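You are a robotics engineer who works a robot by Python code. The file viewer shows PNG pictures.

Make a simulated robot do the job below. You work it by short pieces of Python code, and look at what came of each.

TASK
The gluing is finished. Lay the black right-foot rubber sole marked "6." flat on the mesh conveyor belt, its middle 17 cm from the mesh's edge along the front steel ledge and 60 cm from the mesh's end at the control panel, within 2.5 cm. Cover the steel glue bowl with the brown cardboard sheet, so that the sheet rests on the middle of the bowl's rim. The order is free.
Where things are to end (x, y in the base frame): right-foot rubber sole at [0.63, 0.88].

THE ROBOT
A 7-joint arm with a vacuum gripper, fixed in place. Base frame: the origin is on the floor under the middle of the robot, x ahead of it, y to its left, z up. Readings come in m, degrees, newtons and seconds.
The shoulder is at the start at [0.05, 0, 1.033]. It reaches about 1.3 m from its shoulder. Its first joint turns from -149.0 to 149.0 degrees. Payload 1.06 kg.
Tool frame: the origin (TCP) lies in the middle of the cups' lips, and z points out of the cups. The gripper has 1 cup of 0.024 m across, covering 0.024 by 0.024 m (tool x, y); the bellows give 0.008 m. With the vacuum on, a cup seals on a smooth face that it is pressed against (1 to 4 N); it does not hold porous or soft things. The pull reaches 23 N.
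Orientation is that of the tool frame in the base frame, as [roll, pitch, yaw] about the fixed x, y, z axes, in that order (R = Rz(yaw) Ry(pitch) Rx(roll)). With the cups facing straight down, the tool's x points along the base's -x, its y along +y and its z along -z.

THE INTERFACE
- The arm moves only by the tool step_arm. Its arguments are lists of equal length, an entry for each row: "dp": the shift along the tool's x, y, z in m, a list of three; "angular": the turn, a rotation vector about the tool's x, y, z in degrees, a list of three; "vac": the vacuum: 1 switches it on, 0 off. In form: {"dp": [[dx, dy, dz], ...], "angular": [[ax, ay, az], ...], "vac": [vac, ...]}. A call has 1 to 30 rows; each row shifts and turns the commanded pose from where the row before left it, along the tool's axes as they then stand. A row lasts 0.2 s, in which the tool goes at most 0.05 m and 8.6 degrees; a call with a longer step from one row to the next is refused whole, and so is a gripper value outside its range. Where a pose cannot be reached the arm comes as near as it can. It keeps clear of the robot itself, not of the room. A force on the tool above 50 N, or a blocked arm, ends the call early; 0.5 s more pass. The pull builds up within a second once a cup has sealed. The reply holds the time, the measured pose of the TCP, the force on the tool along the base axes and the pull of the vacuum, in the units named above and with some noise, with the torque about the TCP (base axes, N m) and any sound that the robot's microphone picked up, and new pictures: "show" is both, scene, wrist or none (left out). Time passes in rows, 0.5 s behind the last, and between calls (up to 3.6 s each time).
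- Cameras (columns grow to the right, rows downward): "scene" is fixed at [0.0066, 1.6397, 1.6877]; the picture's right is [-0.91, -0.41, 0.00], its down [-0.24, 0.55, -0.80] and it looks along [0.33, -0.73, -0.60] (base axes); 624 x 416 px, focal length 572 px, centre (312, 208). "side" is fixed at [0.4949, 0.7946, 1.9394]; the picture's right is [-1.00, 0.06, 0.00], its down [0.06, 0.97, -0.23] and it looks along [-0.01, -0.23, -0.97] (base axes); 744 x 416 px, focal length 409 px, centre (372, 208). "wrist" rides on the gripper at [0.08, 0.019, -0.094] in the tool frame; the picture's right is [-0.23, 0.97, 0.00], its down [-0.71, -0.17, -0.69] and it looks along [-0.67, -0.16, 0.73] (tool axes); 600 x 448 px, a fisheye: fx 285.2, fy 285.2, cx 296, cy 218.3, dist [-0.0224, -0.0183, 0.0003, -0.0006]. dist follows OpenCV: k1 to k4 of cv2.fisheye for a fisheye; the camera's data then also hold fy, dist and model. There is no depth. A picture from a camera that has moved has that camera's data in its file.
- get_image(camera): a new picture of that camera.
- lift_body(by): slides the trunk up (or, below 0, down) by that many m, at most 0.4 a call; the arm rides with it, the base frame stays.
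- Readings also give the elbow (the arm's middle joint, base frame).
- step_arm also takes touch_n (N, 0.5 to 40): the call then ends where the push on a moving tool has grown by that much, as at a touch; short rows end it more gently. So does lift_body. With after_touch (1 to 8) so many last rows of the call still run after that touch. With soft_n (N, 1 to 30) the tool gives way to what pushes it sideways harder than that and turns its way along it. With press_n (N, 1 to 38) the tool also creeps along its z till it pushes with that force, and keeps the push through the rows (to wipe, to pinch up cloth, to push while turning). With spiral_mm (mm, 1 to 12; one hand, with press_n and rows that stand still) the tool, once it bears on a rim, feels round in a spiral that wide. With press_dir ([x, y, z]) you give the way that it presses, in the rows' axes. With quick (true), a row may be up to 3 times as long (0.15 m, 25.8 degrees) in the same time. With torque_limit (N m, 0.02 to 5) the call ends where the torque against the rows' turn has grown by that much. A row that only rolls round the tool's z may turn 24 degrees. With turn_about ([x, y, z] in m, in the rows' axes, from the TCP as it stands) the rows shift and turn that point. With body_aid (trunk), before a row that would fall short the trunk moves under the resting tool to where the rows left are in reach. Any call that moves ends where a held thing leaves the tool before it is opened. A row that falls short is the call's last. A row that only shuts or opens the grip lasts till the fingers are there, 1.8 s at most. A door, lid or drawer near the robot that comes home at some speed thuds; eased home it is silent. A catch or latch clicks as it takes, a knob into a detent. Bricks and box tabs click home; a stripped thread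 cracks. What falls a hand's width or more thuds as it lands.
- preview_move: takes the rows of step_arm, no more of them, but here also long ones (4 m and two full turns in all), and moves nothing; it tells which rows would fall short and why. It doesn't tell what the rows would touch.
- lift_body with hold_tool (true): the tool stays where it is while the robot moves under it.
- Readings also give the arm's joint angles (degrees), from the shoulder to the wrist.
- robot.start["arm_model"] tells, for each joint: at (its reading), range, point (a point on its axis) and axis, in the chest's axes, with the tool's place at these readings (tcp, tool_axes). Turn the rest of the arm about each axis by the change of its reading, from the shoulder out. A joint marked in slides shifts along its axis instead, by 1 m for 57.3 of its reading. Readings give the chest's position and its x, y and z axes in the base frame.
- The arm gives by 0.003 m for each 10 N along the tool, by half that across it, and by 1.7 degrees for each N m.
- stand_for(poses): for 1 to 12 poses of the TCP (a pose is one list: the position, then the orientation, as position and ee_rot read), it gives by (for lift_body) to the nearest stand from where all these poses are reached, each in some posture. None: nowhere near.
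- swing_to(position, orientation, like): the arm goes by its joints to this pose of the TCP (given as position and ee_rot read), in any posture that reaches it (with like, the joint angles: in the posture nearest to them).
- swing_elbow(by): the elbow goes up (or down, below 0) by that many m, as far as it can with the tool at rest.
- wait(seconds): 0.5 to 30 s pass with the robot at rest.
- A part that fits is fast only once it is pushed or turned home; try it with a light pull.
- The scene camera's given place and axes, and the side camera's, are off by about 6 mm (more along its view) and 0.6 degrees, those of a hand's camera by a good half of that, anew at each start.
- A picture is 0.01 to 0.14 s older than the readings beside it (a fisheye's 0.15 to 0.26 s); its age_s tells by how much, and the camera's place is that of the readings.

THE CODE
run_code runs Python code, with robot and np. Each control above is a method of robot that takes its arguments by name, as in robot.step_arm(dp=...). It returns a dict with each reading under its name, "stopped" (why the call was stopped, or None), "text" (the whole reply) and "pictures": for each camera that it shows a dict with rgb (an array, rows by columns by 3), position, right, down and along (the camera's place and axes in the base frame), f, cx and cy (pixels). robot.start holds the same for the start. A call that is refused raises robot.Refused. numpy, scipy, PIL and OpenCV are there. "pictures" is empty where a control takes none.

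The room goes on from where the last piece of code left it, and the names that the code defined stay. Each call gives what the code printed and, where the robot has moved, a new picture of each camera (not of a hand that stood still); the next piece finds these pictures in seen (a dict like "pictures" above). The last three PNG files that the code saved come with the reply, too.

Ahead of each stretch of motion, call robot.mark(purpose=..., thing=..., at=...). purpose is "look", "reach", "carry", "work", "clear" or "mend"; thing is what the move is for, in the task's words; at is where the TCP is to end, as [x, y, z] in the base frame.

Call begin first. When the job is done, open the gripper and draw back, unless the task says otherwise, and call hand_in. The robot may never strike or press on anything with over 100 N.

Request:
begin()

```text
The code runs in /workdir/runs/start0.
clock: 0.0
position: [0.0186, 0.7158, 1.038]
ee_rot: [180.0, 0.0, -180.0]
ft_force: [-1.2, 0.1, 0.0]
torque: [-0.02, 0.01, -0.02]
pull: 0.0
joint angles: [-92.5, 105.5, 8.3, 6.8, 0.0, -105.5, 92.5]
elbow: [0.0222, 0.6161, 1.2057]
trunk travel left (down, up): [-0.528, 0.182]
chest position: [0.0002, 0.0003, 1.0332]
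chest axes: [[1.0, 0.0004, 0.0001], [-0.0004, 1.0, -0.0002], [-0.0001, 0.0002, 1.0]]
at 0 s; pictures: scene, wrist, side
```

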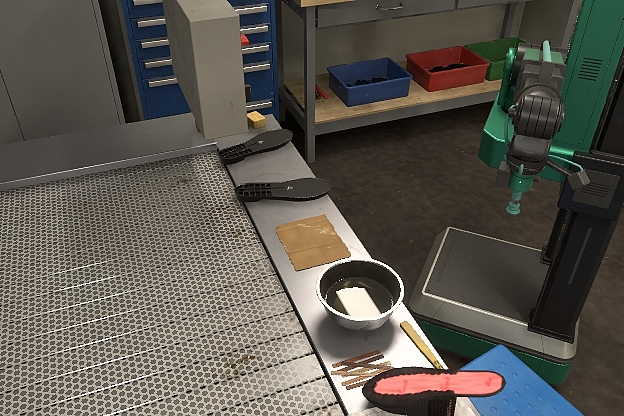

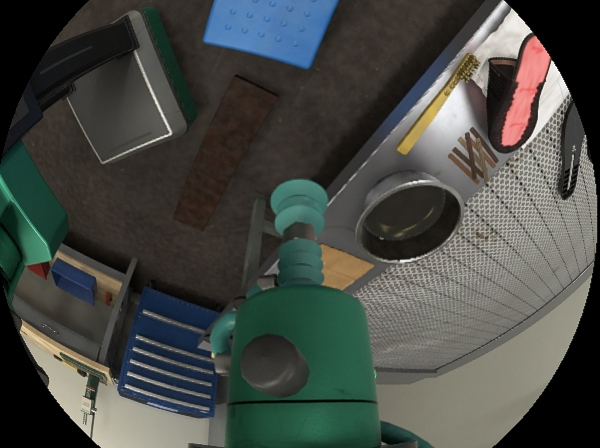

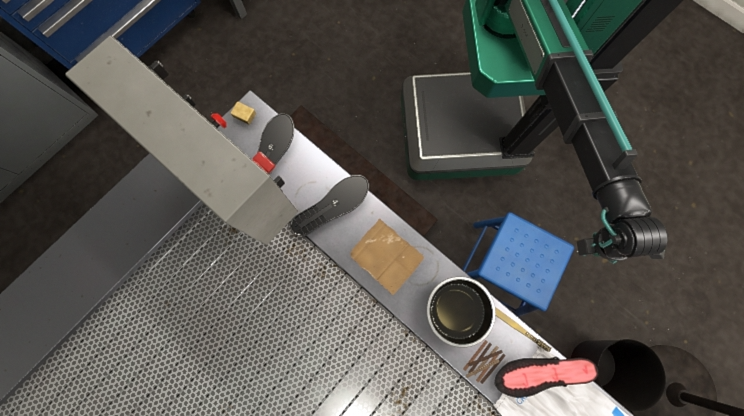

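```python
from PIL import Image
import cv2
s=robot.start
print(s.keys())
print(s['arm_model'])
for k,p in s['pictures'].items():
    print(k,{a:b for a,b in p.items() if a!='rgb'},p['rgb'].shape)
def crop(p,box,sc,name):
    im=Image.fromarray(np.asarray(p['rgb']).astype(np.uint8)).crop(box)
    im=im.resize((im.width*sc,im.height*sc),Image.LANCZOS); im.save(name)
P=s['pictures']
crop(P['scene'],(200,100,420,340),4,'a.png')
crop(P['side'],(220,90,520,360),4,'b.png')
crop(P['wrist'],(300,0,600,330),3,'c.png')
```

```text
dict_keys(['stopped', 'text', 'clock', 'position', 'ee_rot', 'ft_force', 'torque', 'pull', 'joint angles', 'elbow', 'trunk travel left (down, up)', 'chest position', 'chest axes', 'pictures', 'arm_model'])
{'at': [-92.5, 105.48, 8.28, 6.76, 0.0, -105.48, 92.47], 'range': [[-147.0, 147.0], [38.0, 138.0], [0.0, 18.0], [0.0, 18.0], [-164.0, 164.0], [-115.0, 115.0], [-172.0, 172.0]], 'point': [[0.0501, -0.0002, -0.1299], [0.0501, -0.0002, 0.0001], [0.0289, 0.4856, 0.1348], [0.0231, 0.6183, 0.1717], [0.0231, 0.6183, 0.1717], [0.0189, 0.7146, 0.1984], [0.0189, 0.7146, 0.1334]], 'axis': [[-0.0001, 0.0002, -1.0], [0.9991, 0.0436, -0.0001], [-0.042, 0.9628, 0.2671], [-0.042, 0.9628, 0.2671], [-0.042, 0.9628, 0.2671], [0.9991, 0.0436, 0.0], [0.0, 0.0002, -1.0]], 'slides': [False, False, True, True, False, False, False], 'tcp': [0.0189, 0.7147, 0.0054], 'tool_axes': [[-1.0, -0.0004, 0.0], [-0.0004, 1.0, 0.0002], [0.0, 0.0002, -1.0]]}
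scene {'position': array([0.0066, 1.6397, 1.6877]), 'right': array([-0.9132, -0.4075,  0.    ]), 'down': array([-0.2439,  0.5466, -0.8011]), 'along': array([ 0.3264, -0.7316, -0.5985]), 'f': 571.5, 'cx': 312.0, 'cy': 208.0, 'age_s': 0.054} (416, 624, 3)
wrist {'position': array([-0.0601,  0.7336,  1.1331]), 'right': array([2.339e-01, 9.722e-01, 4.000e-04]), 'down': array([ 0.708 , -0.1707,  0.6853]), 'along': array([ 0.6663, -0.1601, -0.7283]), 'f': 285.2, 'cx': 296.0, 'cy': 218.3, 'fy': 285.2, 'dist': array([-0.0224, -0.0183,  0.0003, -0.0006]), 'model': 'fisheye', 'age_s': 0.19} (448, 600, 3)
side {'position': array([0.4949, 0.7946, 1.9394]), 'right': array([-0.9982,  0.0603,  0.    ]), 'down': array([ 0.0587,  0.9719, -0.2281]), 'along': array([-0.0138, -0.2276, -0.9736]), 'f': 409.3, 'cx': 372.0, 'cy': 208.0, 'age_s': 0.042} (416, 744, 3)
at 0 s; pictures: a.png, b.png, c.png
```

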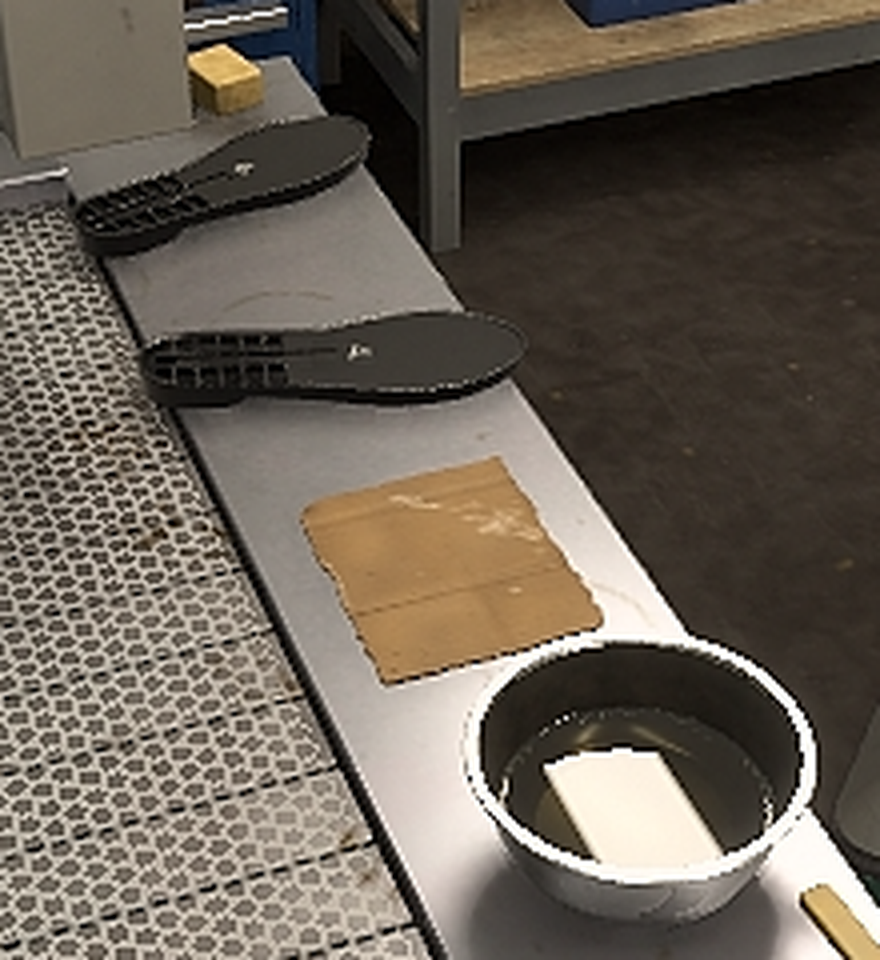

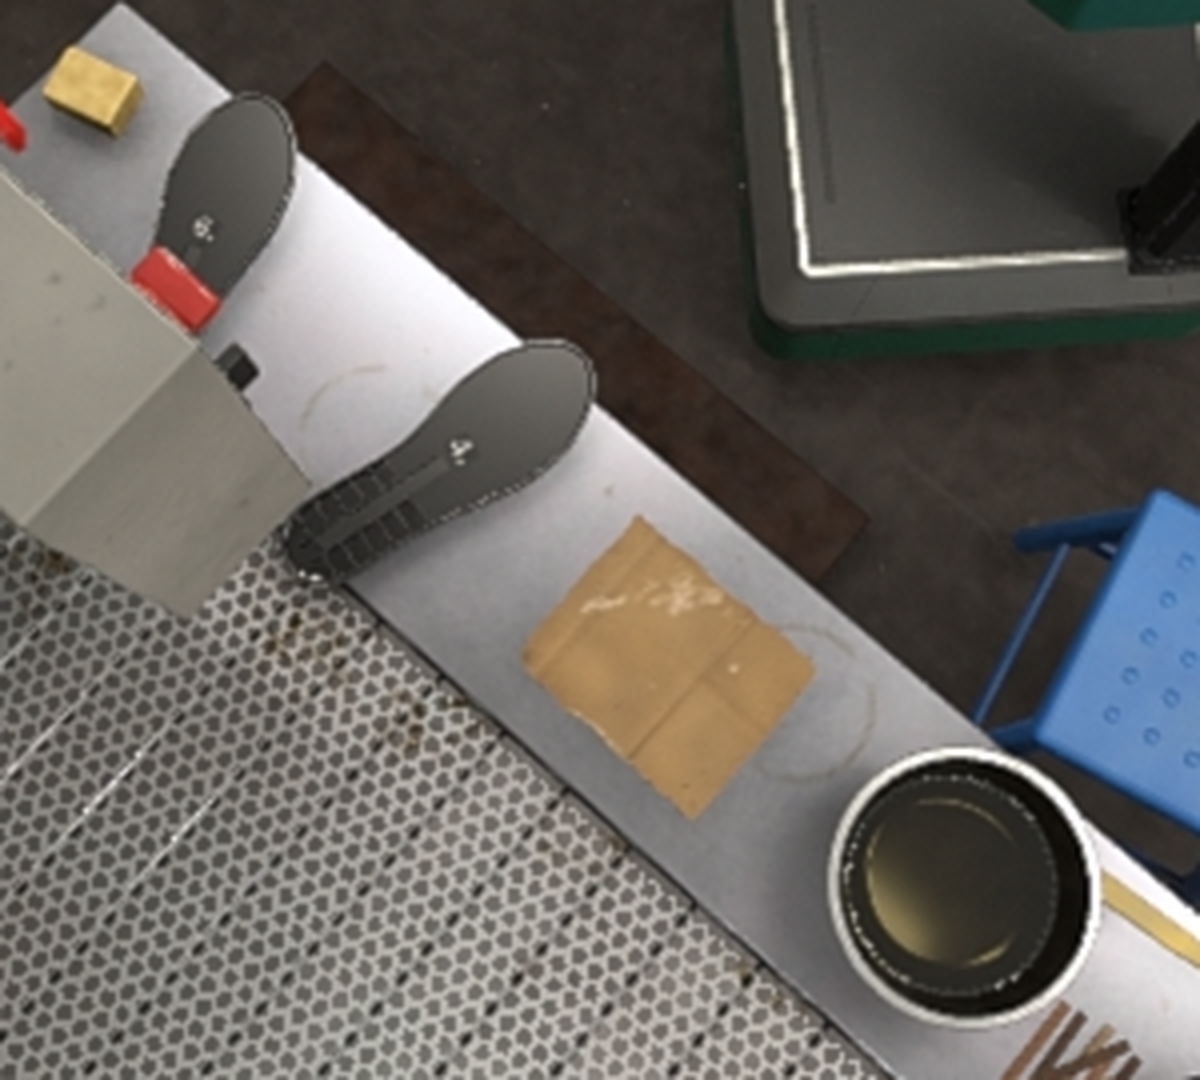

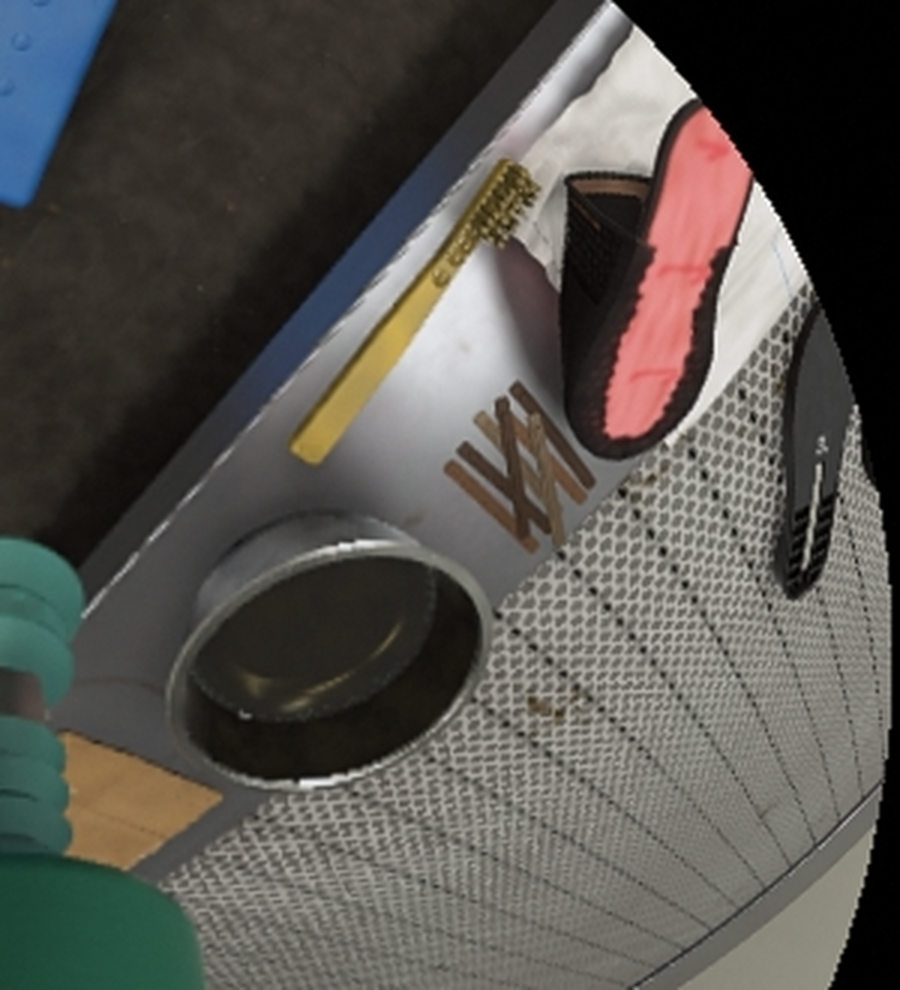

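```python
def avg(cam,n=6):
    ims=[]
    for i in range(n):
        r=robot.get_image(camera=cam); p=r['pictures'][cam]; ims.append(np.asarray(p['rgb']).astype(float))
    q=dict(p); q['rgb']=np.clip(np.mean(ims,0),0,255).astype(np.uint8); return q
A={c:avg(c) for c in ['scene','side','wrist']}
def cropim(p,box,sc):
    im=Image.fromarray(np.asarray(p['rgb']).astype(np.uint8)).crop(box)
    return im.resize((im.width*sc,im.height*sc),Image.BICUBIC)
def side_by(ims,name):
    W=sum(i.width for i in ims);H=max(i.height for i in ims)
    o=Image.new('RGB',(W,H));x=0
    for i in ims:o.paste(i,(x,0));x+=i.width
    o.save(name)
side_by([cropim(A['side'],(256,132,286,162),14),cropim(A['side'],(320,188,350,218),14),cropim(A['wrist'],(559,133,589,163),14)],'a.png')
crop(A['scene'],(190,100,340,210),8,'b.png')
crop(A['side'],(200,80,380,250),6,'c.png')
```

```text
at 0 s; pictures: a.png, b.png, c.png
```

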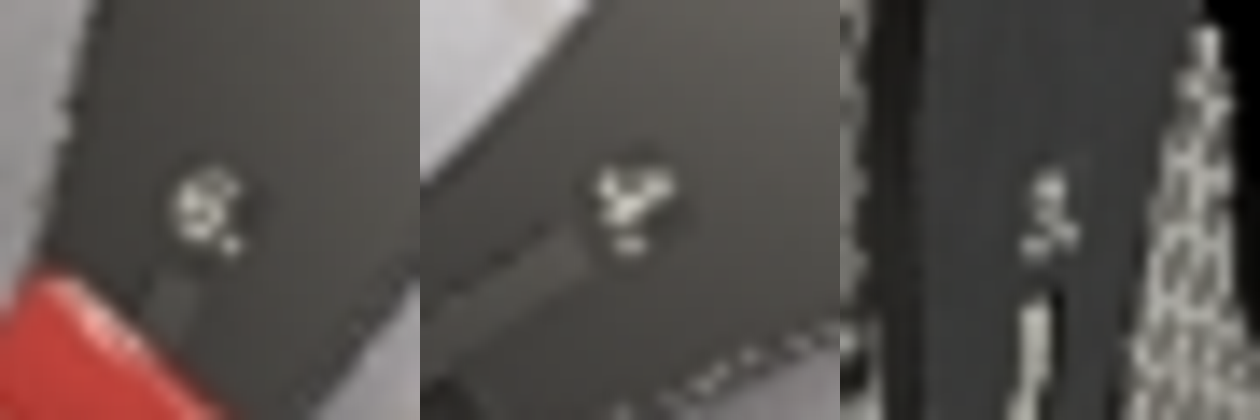

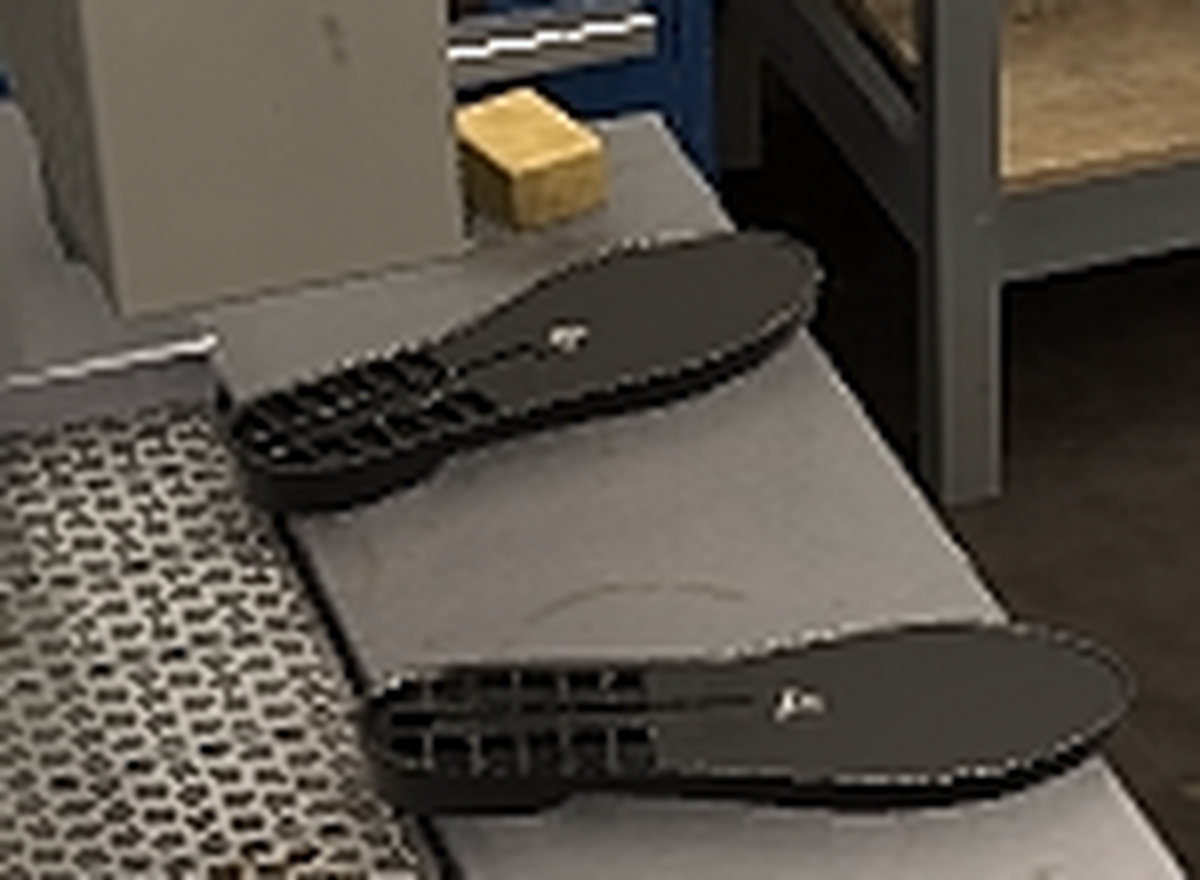

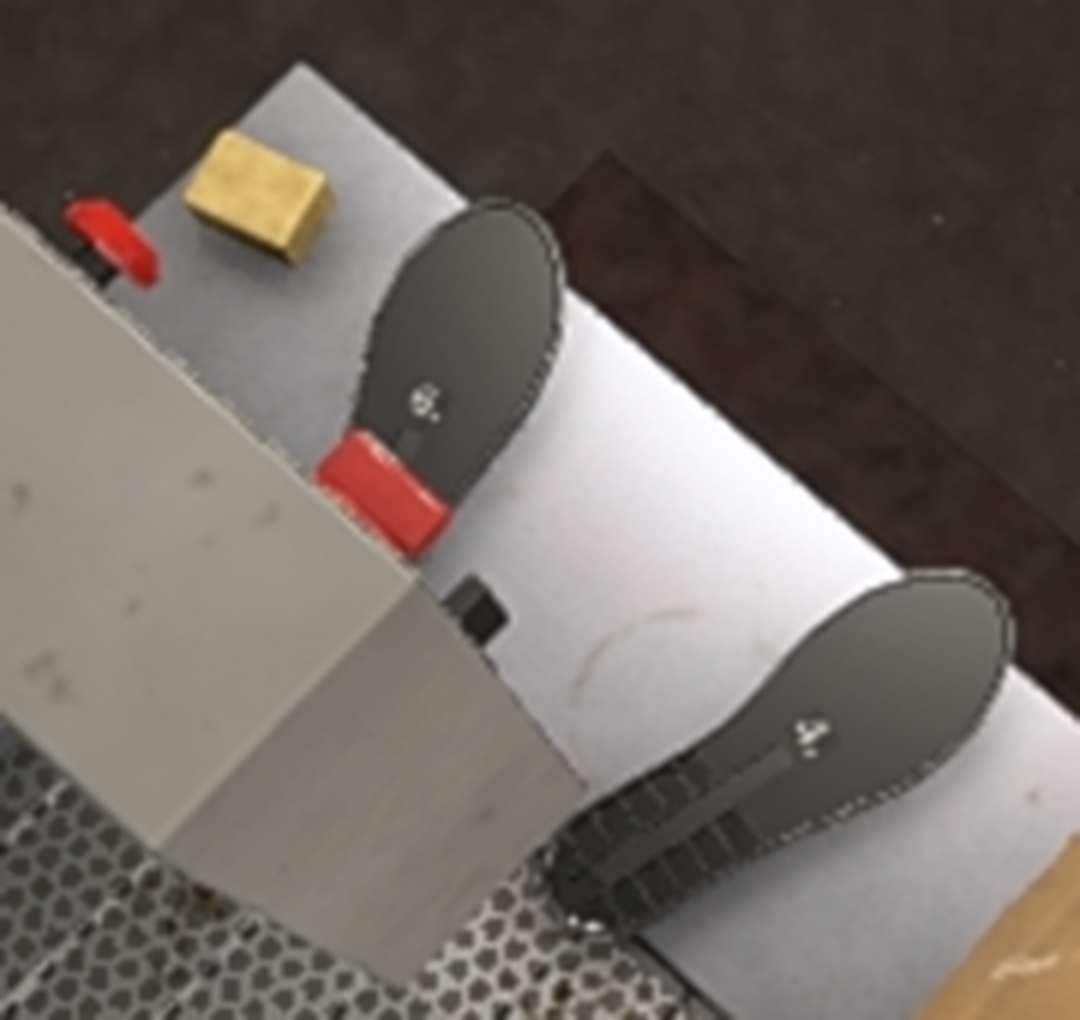

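```python
def ray(p,u,v):
    if p.get('model')=='fisheye':
        x=(u-p['cx'])/p['f'];y=(v-p['cy'])/p['fy'];td=np.hypot(x,y);t=td;k=p['dist']
        for i in range(30):
            t=td/(1+k[0]*t**2+k[1]*t**4+k[2]*t**6+k[3]*t**8)
        d=np.array([x/td*np.sin(t),y/td*np.sin(t),np.cos(t)])
    else: d=np.array([(u-p['cx'])/p['f'],(v-p['cy'])/p['f'],1])
    w=d[0]*np.array(p['right'])+d[1]*np.array(p['down'])+d[2]*np.array(p['along'])
    return np.array(p['position']),w/np.linalg.norm(w)
def proj(p,X):
    d=np.array(X)-p['position'];x,y,z=d@p['right'],d@p['down'],d@p['along']
    if p.get('model')=='fisheye':
        r=np.hypot(x,y);t=np.arctan2(r,z);k=p['dist'];td=t*(1+k[0]*t**2+k[1]*t**4+k[2]*t**6+k[3]*t**8)
        return np.stack([p['cx']+p['f']*td*x/r,p['cy']+p['fy']*td*y/r],-1)
    return np.stack([p['cx']+p['f']*x/z,p['cy']+p['f']*y/z],-1)
def tri(*obs):
    M=np.zeros((3,3));b=np.zeros(3);R=[]
    for p,uv in obs:
        o,d=ray(p,*uv);Q=np.eye(3)-np.outer(d,d);M+=Q;b+=Q@o;R.append((o,Q))
    X=np.linalg.solve(M,b);return X.round(4),[round(float(np.linalg.norm(Q@(X-o))),4) for o,Q in R]
def onz(p,uv,z):
    o,d=ray(p,*uv);return (o+d*(z-o[2])/d[2]).round(4)
sc,sd,wr=A['scene'],A['side'],A['wrist']
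pts={'m6':((261,142.1),(270.7,147)),'m4':((289.75,187.9),(335.2,202.5)),'ledgecorner':((272.25,114.1),(250.2,90.3)),
'pan_bf':((248.5,131.25),(298,210.8)),'pan_bb':((205.6,139.75),(267.5,244.7)),
'c1':((200+499/4,100+457/4),(220+639/4,90+515/4)),'c2':((200+301/4,100+510/4),(220+522/4,90+657/4)),'c3':((200+385/4,100+685/4),(220+694/4,90+820/4)),'c4':((200+606/4,100+622/4),(220+818/4,90+665/4))}
for k,(a,b) in pts.items(): print(k,tri((sc,a),(sd,b)))
crop(sc,(140,0,300,170),6,'a.png')
crop(sd,(50,20,320,260),4,'b.png')
crop(sd,(340,205,510,360),7,'c.png')
```

```text
m6 (array([0.7626, 0.3289, 0.8121]), [0.0019, 0.0019])
m4 (array([0.5806, 0.5064, 0.8073]), [0.0023, 0.0023])
ledgecorner (array([0.8262, 0.1346, 0.8006]), [0.0031, 0.0031])
pan_bf (array([0.6559, 0.57  , 0.9963]), [0.0007, 0.0007])
pan_bb (array([0.7294, 0.647 , 0.9955]), [0.0007, 0.0007])
c1 (array([0.4561, 0.558 , 0.7923]), [0.0027, 0.0027])
c2 (array([0.5468, 0.6555, 0.7907]), [0.0002, 0.0002])
c3 (array([0.4334, 0.774 , 0.7857]), [0.0009, 0.0009])
c4 (array([0.3376, 0.6723, 0.7859]), [0.0019, 0.0019])
at 0 s; pictures: a.png, b.png, c.png
```

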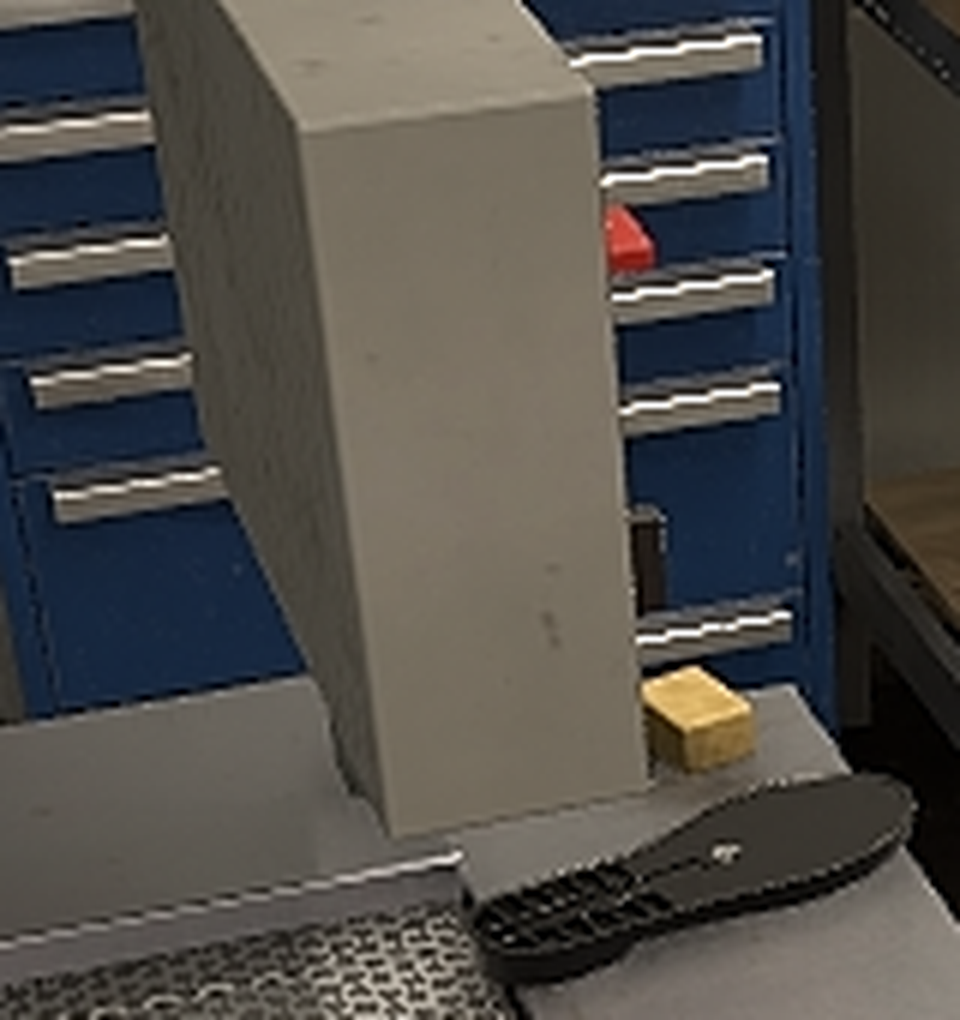

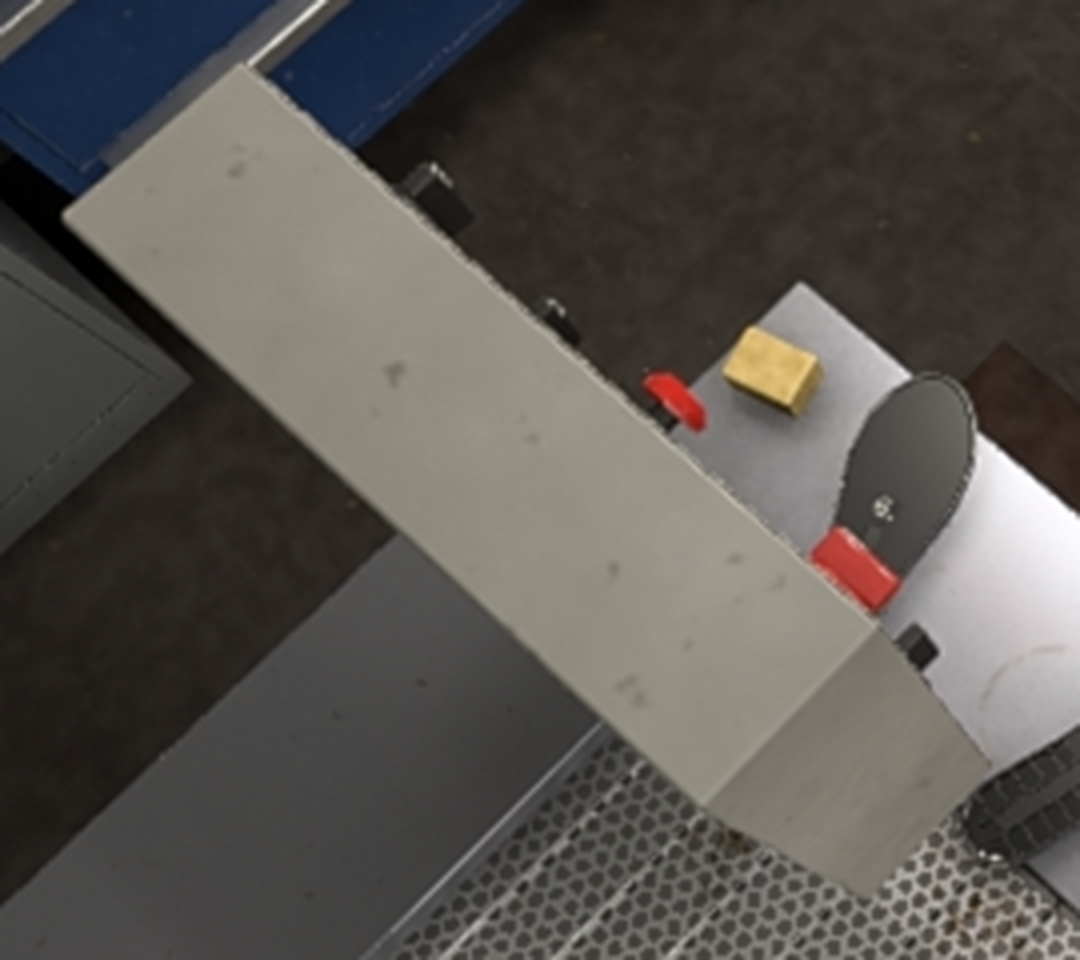

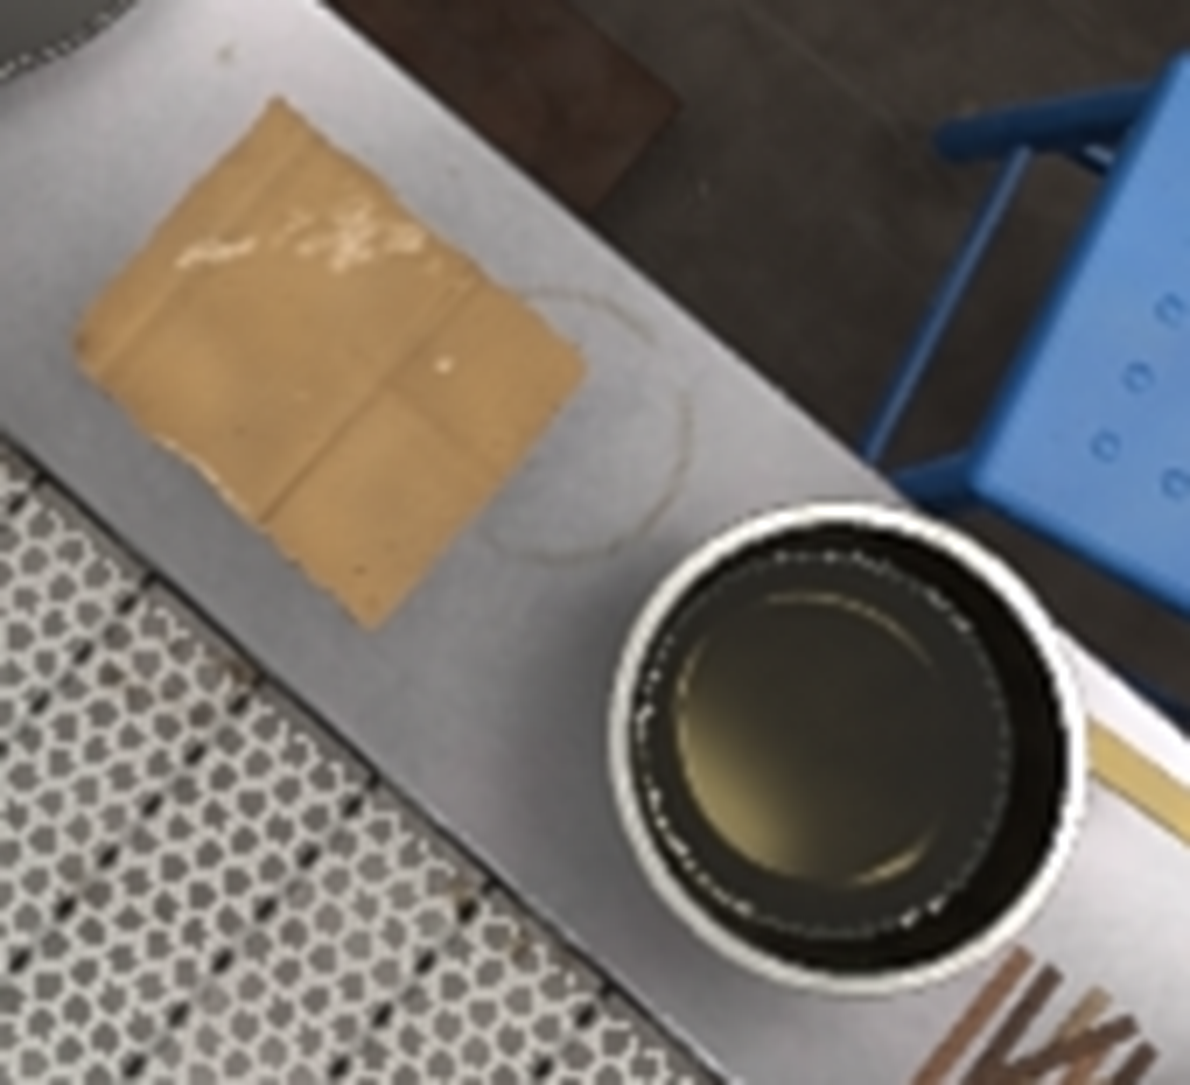

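```python
pts2={'pan_tf':((140+592/6,88/6),(50+876/4,20+620/4)),'pan_tb':((140+305/6,133/6),(50+702/4,20+805/4)),
'red_near_top':((140+652/6,243/6),(50+897/4,20+578/4)),'blk_top':((140+663/6,520/6),(50+925/4,20+635/4))}
for k,(a,b) in pts2.items(): print(k,tri((sc,a),(sd,b)))
zt=1.27
print(onz(sd,(50+243/4,20+63/4),zt),onz(sd,(50+62/4,20+214/4),zt))
print('tcp proj',proj(sc,s['position']),proj(sd,s['position']),proj(wr,s['position']))
crop(sc,(470,30,610,230),6,'a.png')
crop(sd,(560,150,700,280),8,'b.png')
crop(sc,(260,200,460,400),6,'c.png')
```

```text
pan_tf (array([0.6548, 0.5744, 1.2841]), [0.0003, 0.0003])
pan_tb (array([0.7274, 0.6488, 1.2807]), [0.0007, 0.0007])
red_near_top (array([0.662 , 0.5292, 1.2105]), [0.0006, 0.0006])
blk_top (array([0.6738, 0.518 , 1.0894]), [0.0019, 0.0019])
[0.9515 0.2797 1.27  ] [1.0271 0.3535 1.27  ]
tcp proj [507.47424549 214.70820082] [585.55893497 253.8544826 ] [298.43572634 203.62710105]
at 0 s; pictures: a.png, b.png, c.png
```

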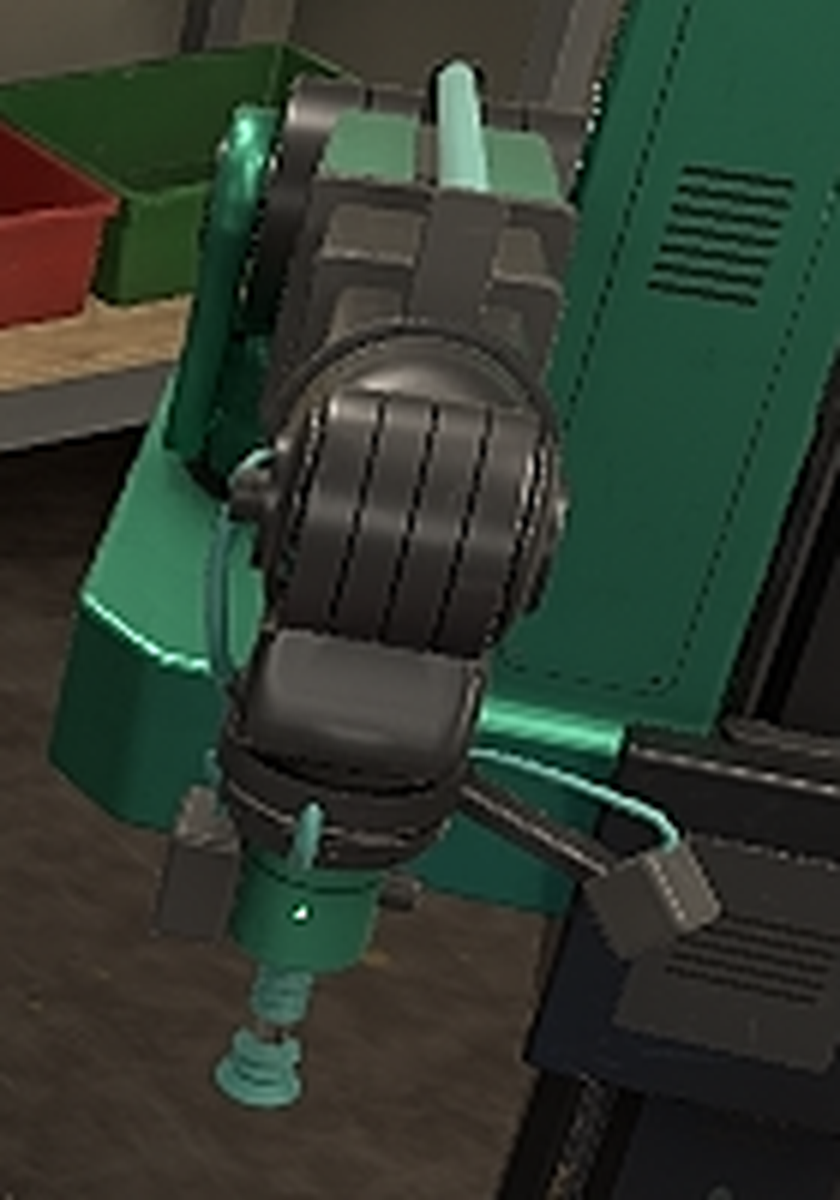

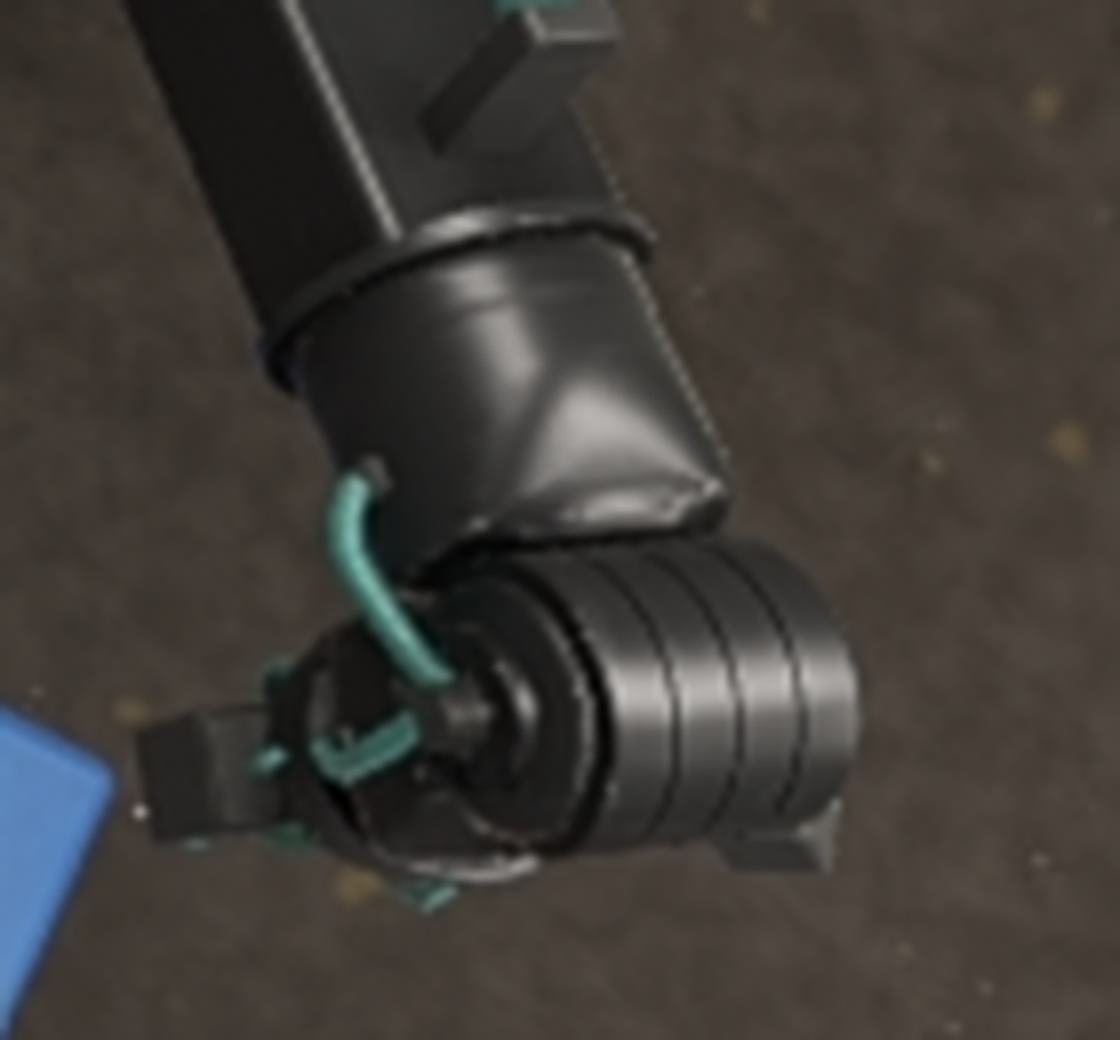

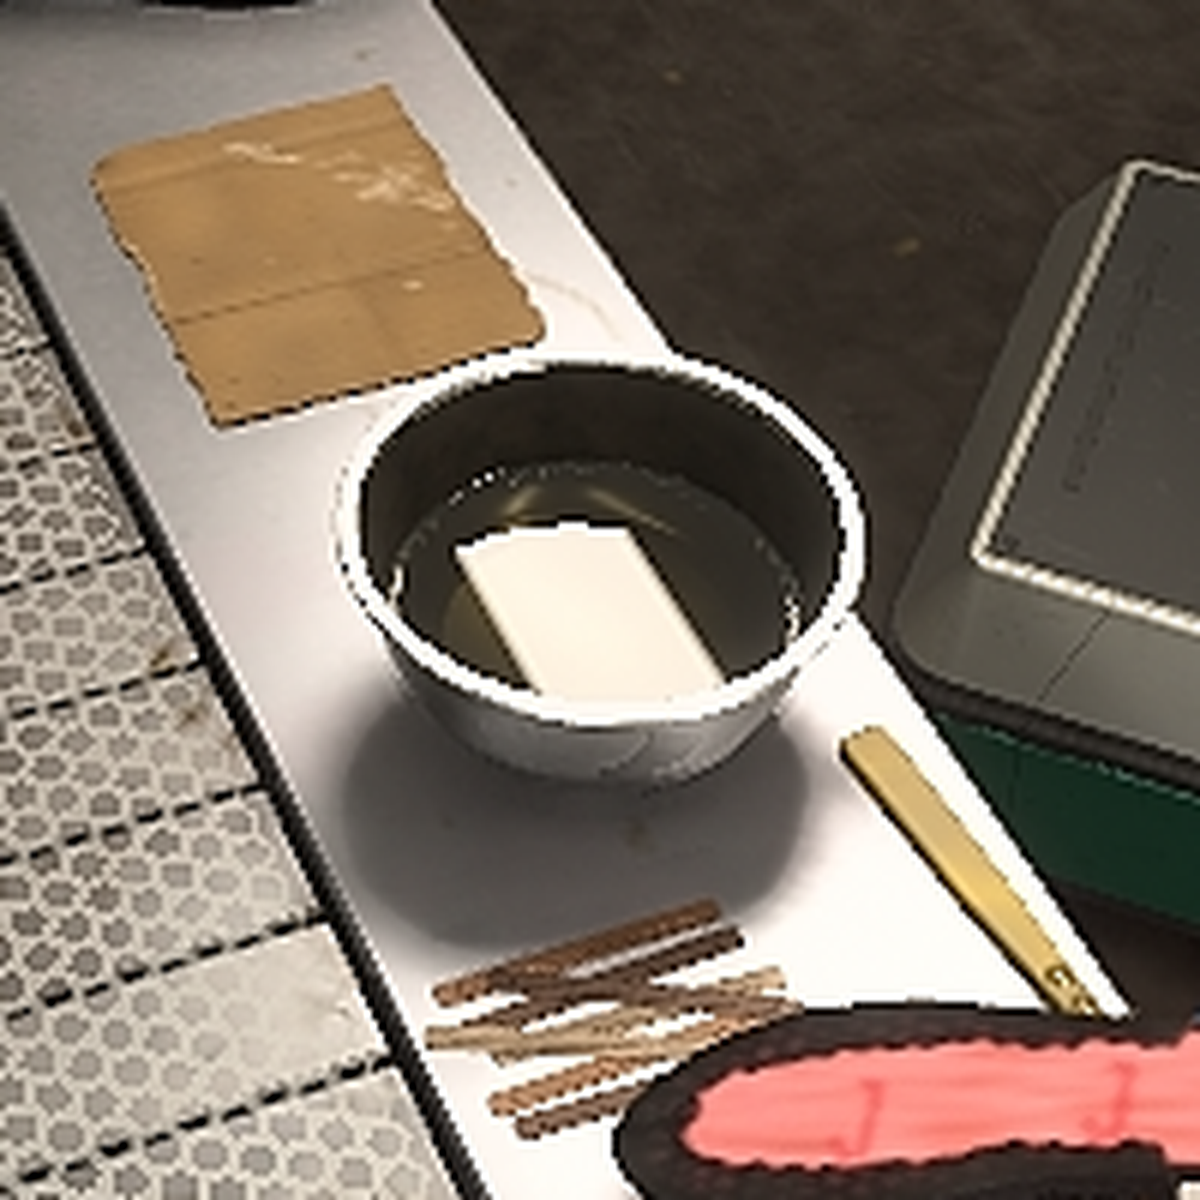

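```python
crop(wr,(330,30,520,280),5,'a.png')
crop(sd,(440,195,600,400),6,'b.png')
crop(wr,(50,0,350,260),4,'c.png')
```

```text
at 0 s; pictures: a.png, b.png, c.png
```

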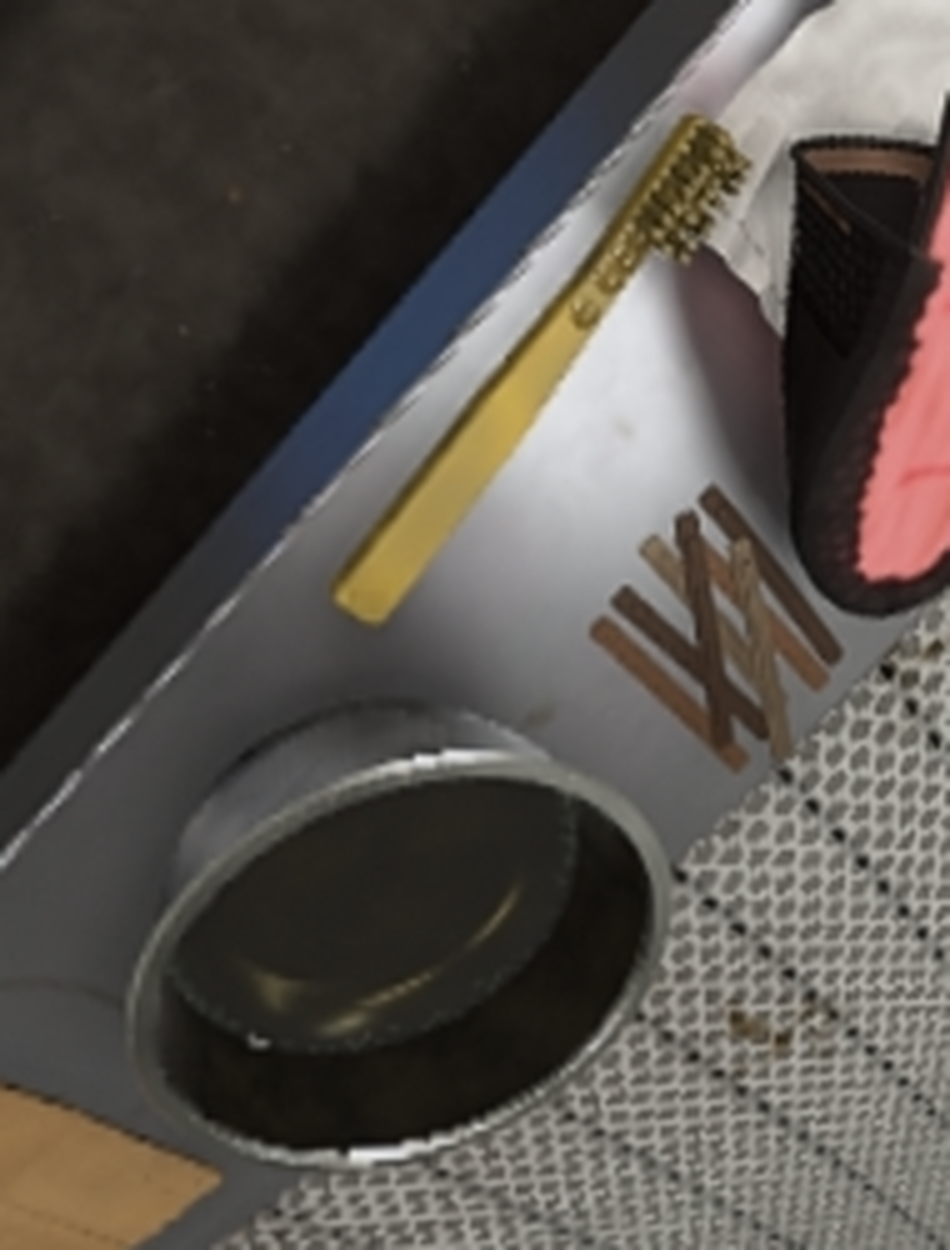

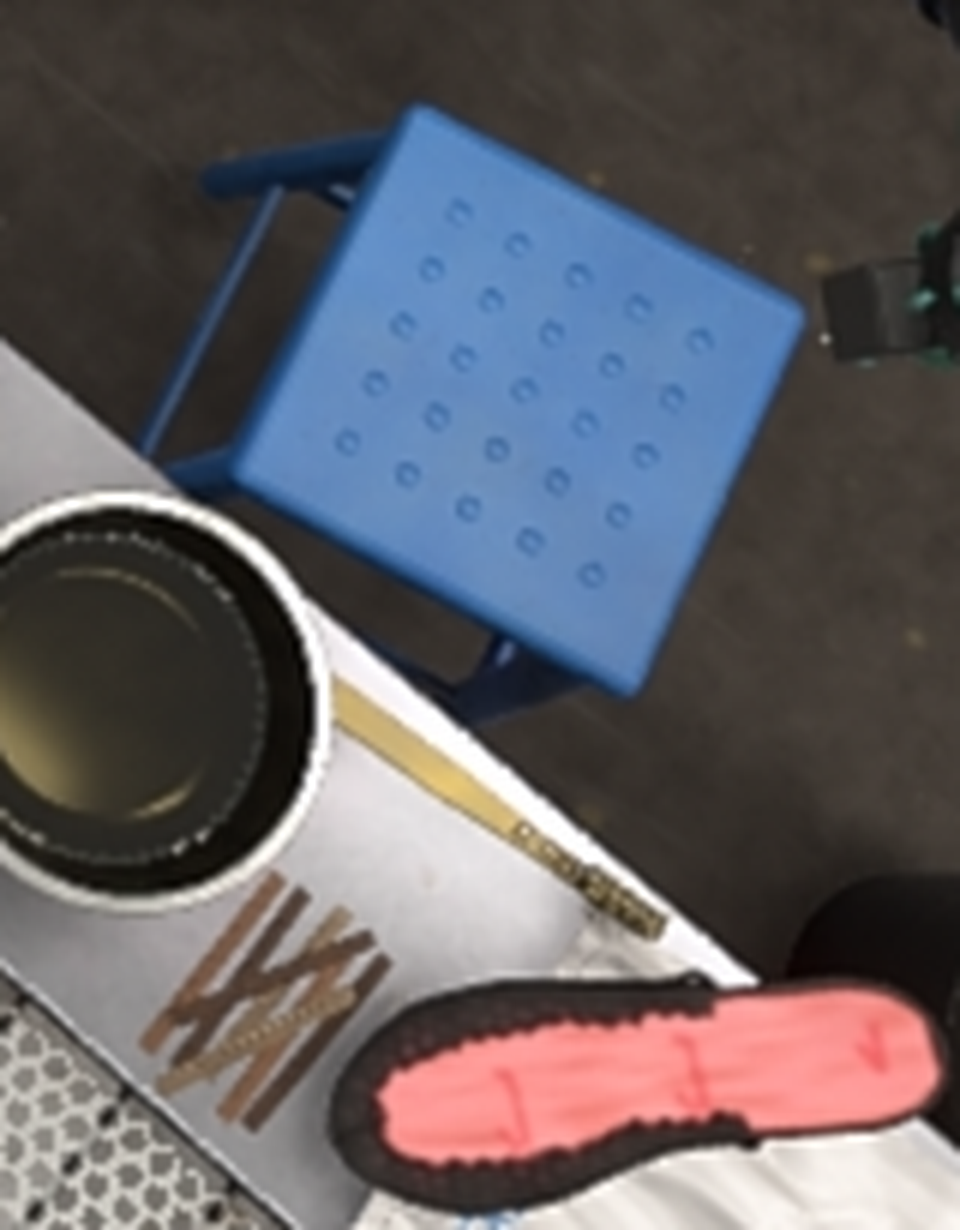

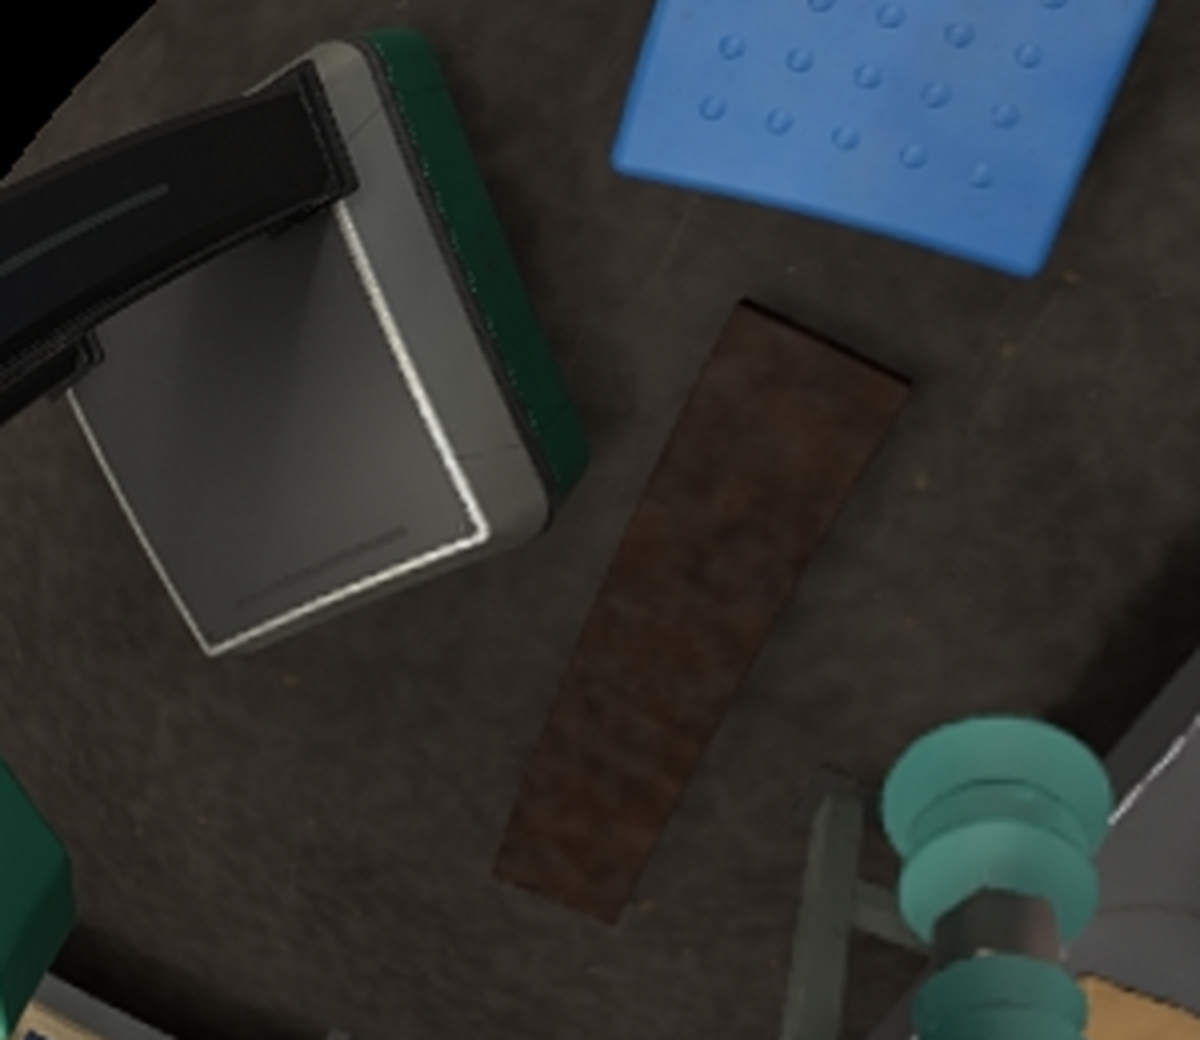

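```python
crop(sc,(390,210,600,416),5,'a.png')
crop(sd,(390,55,550,195),7,'b.png')
crop(wr,(260,165,400,305),8,'c.png')
```

```text
at 0 s; pictures: a.png, b.png, c.png
```

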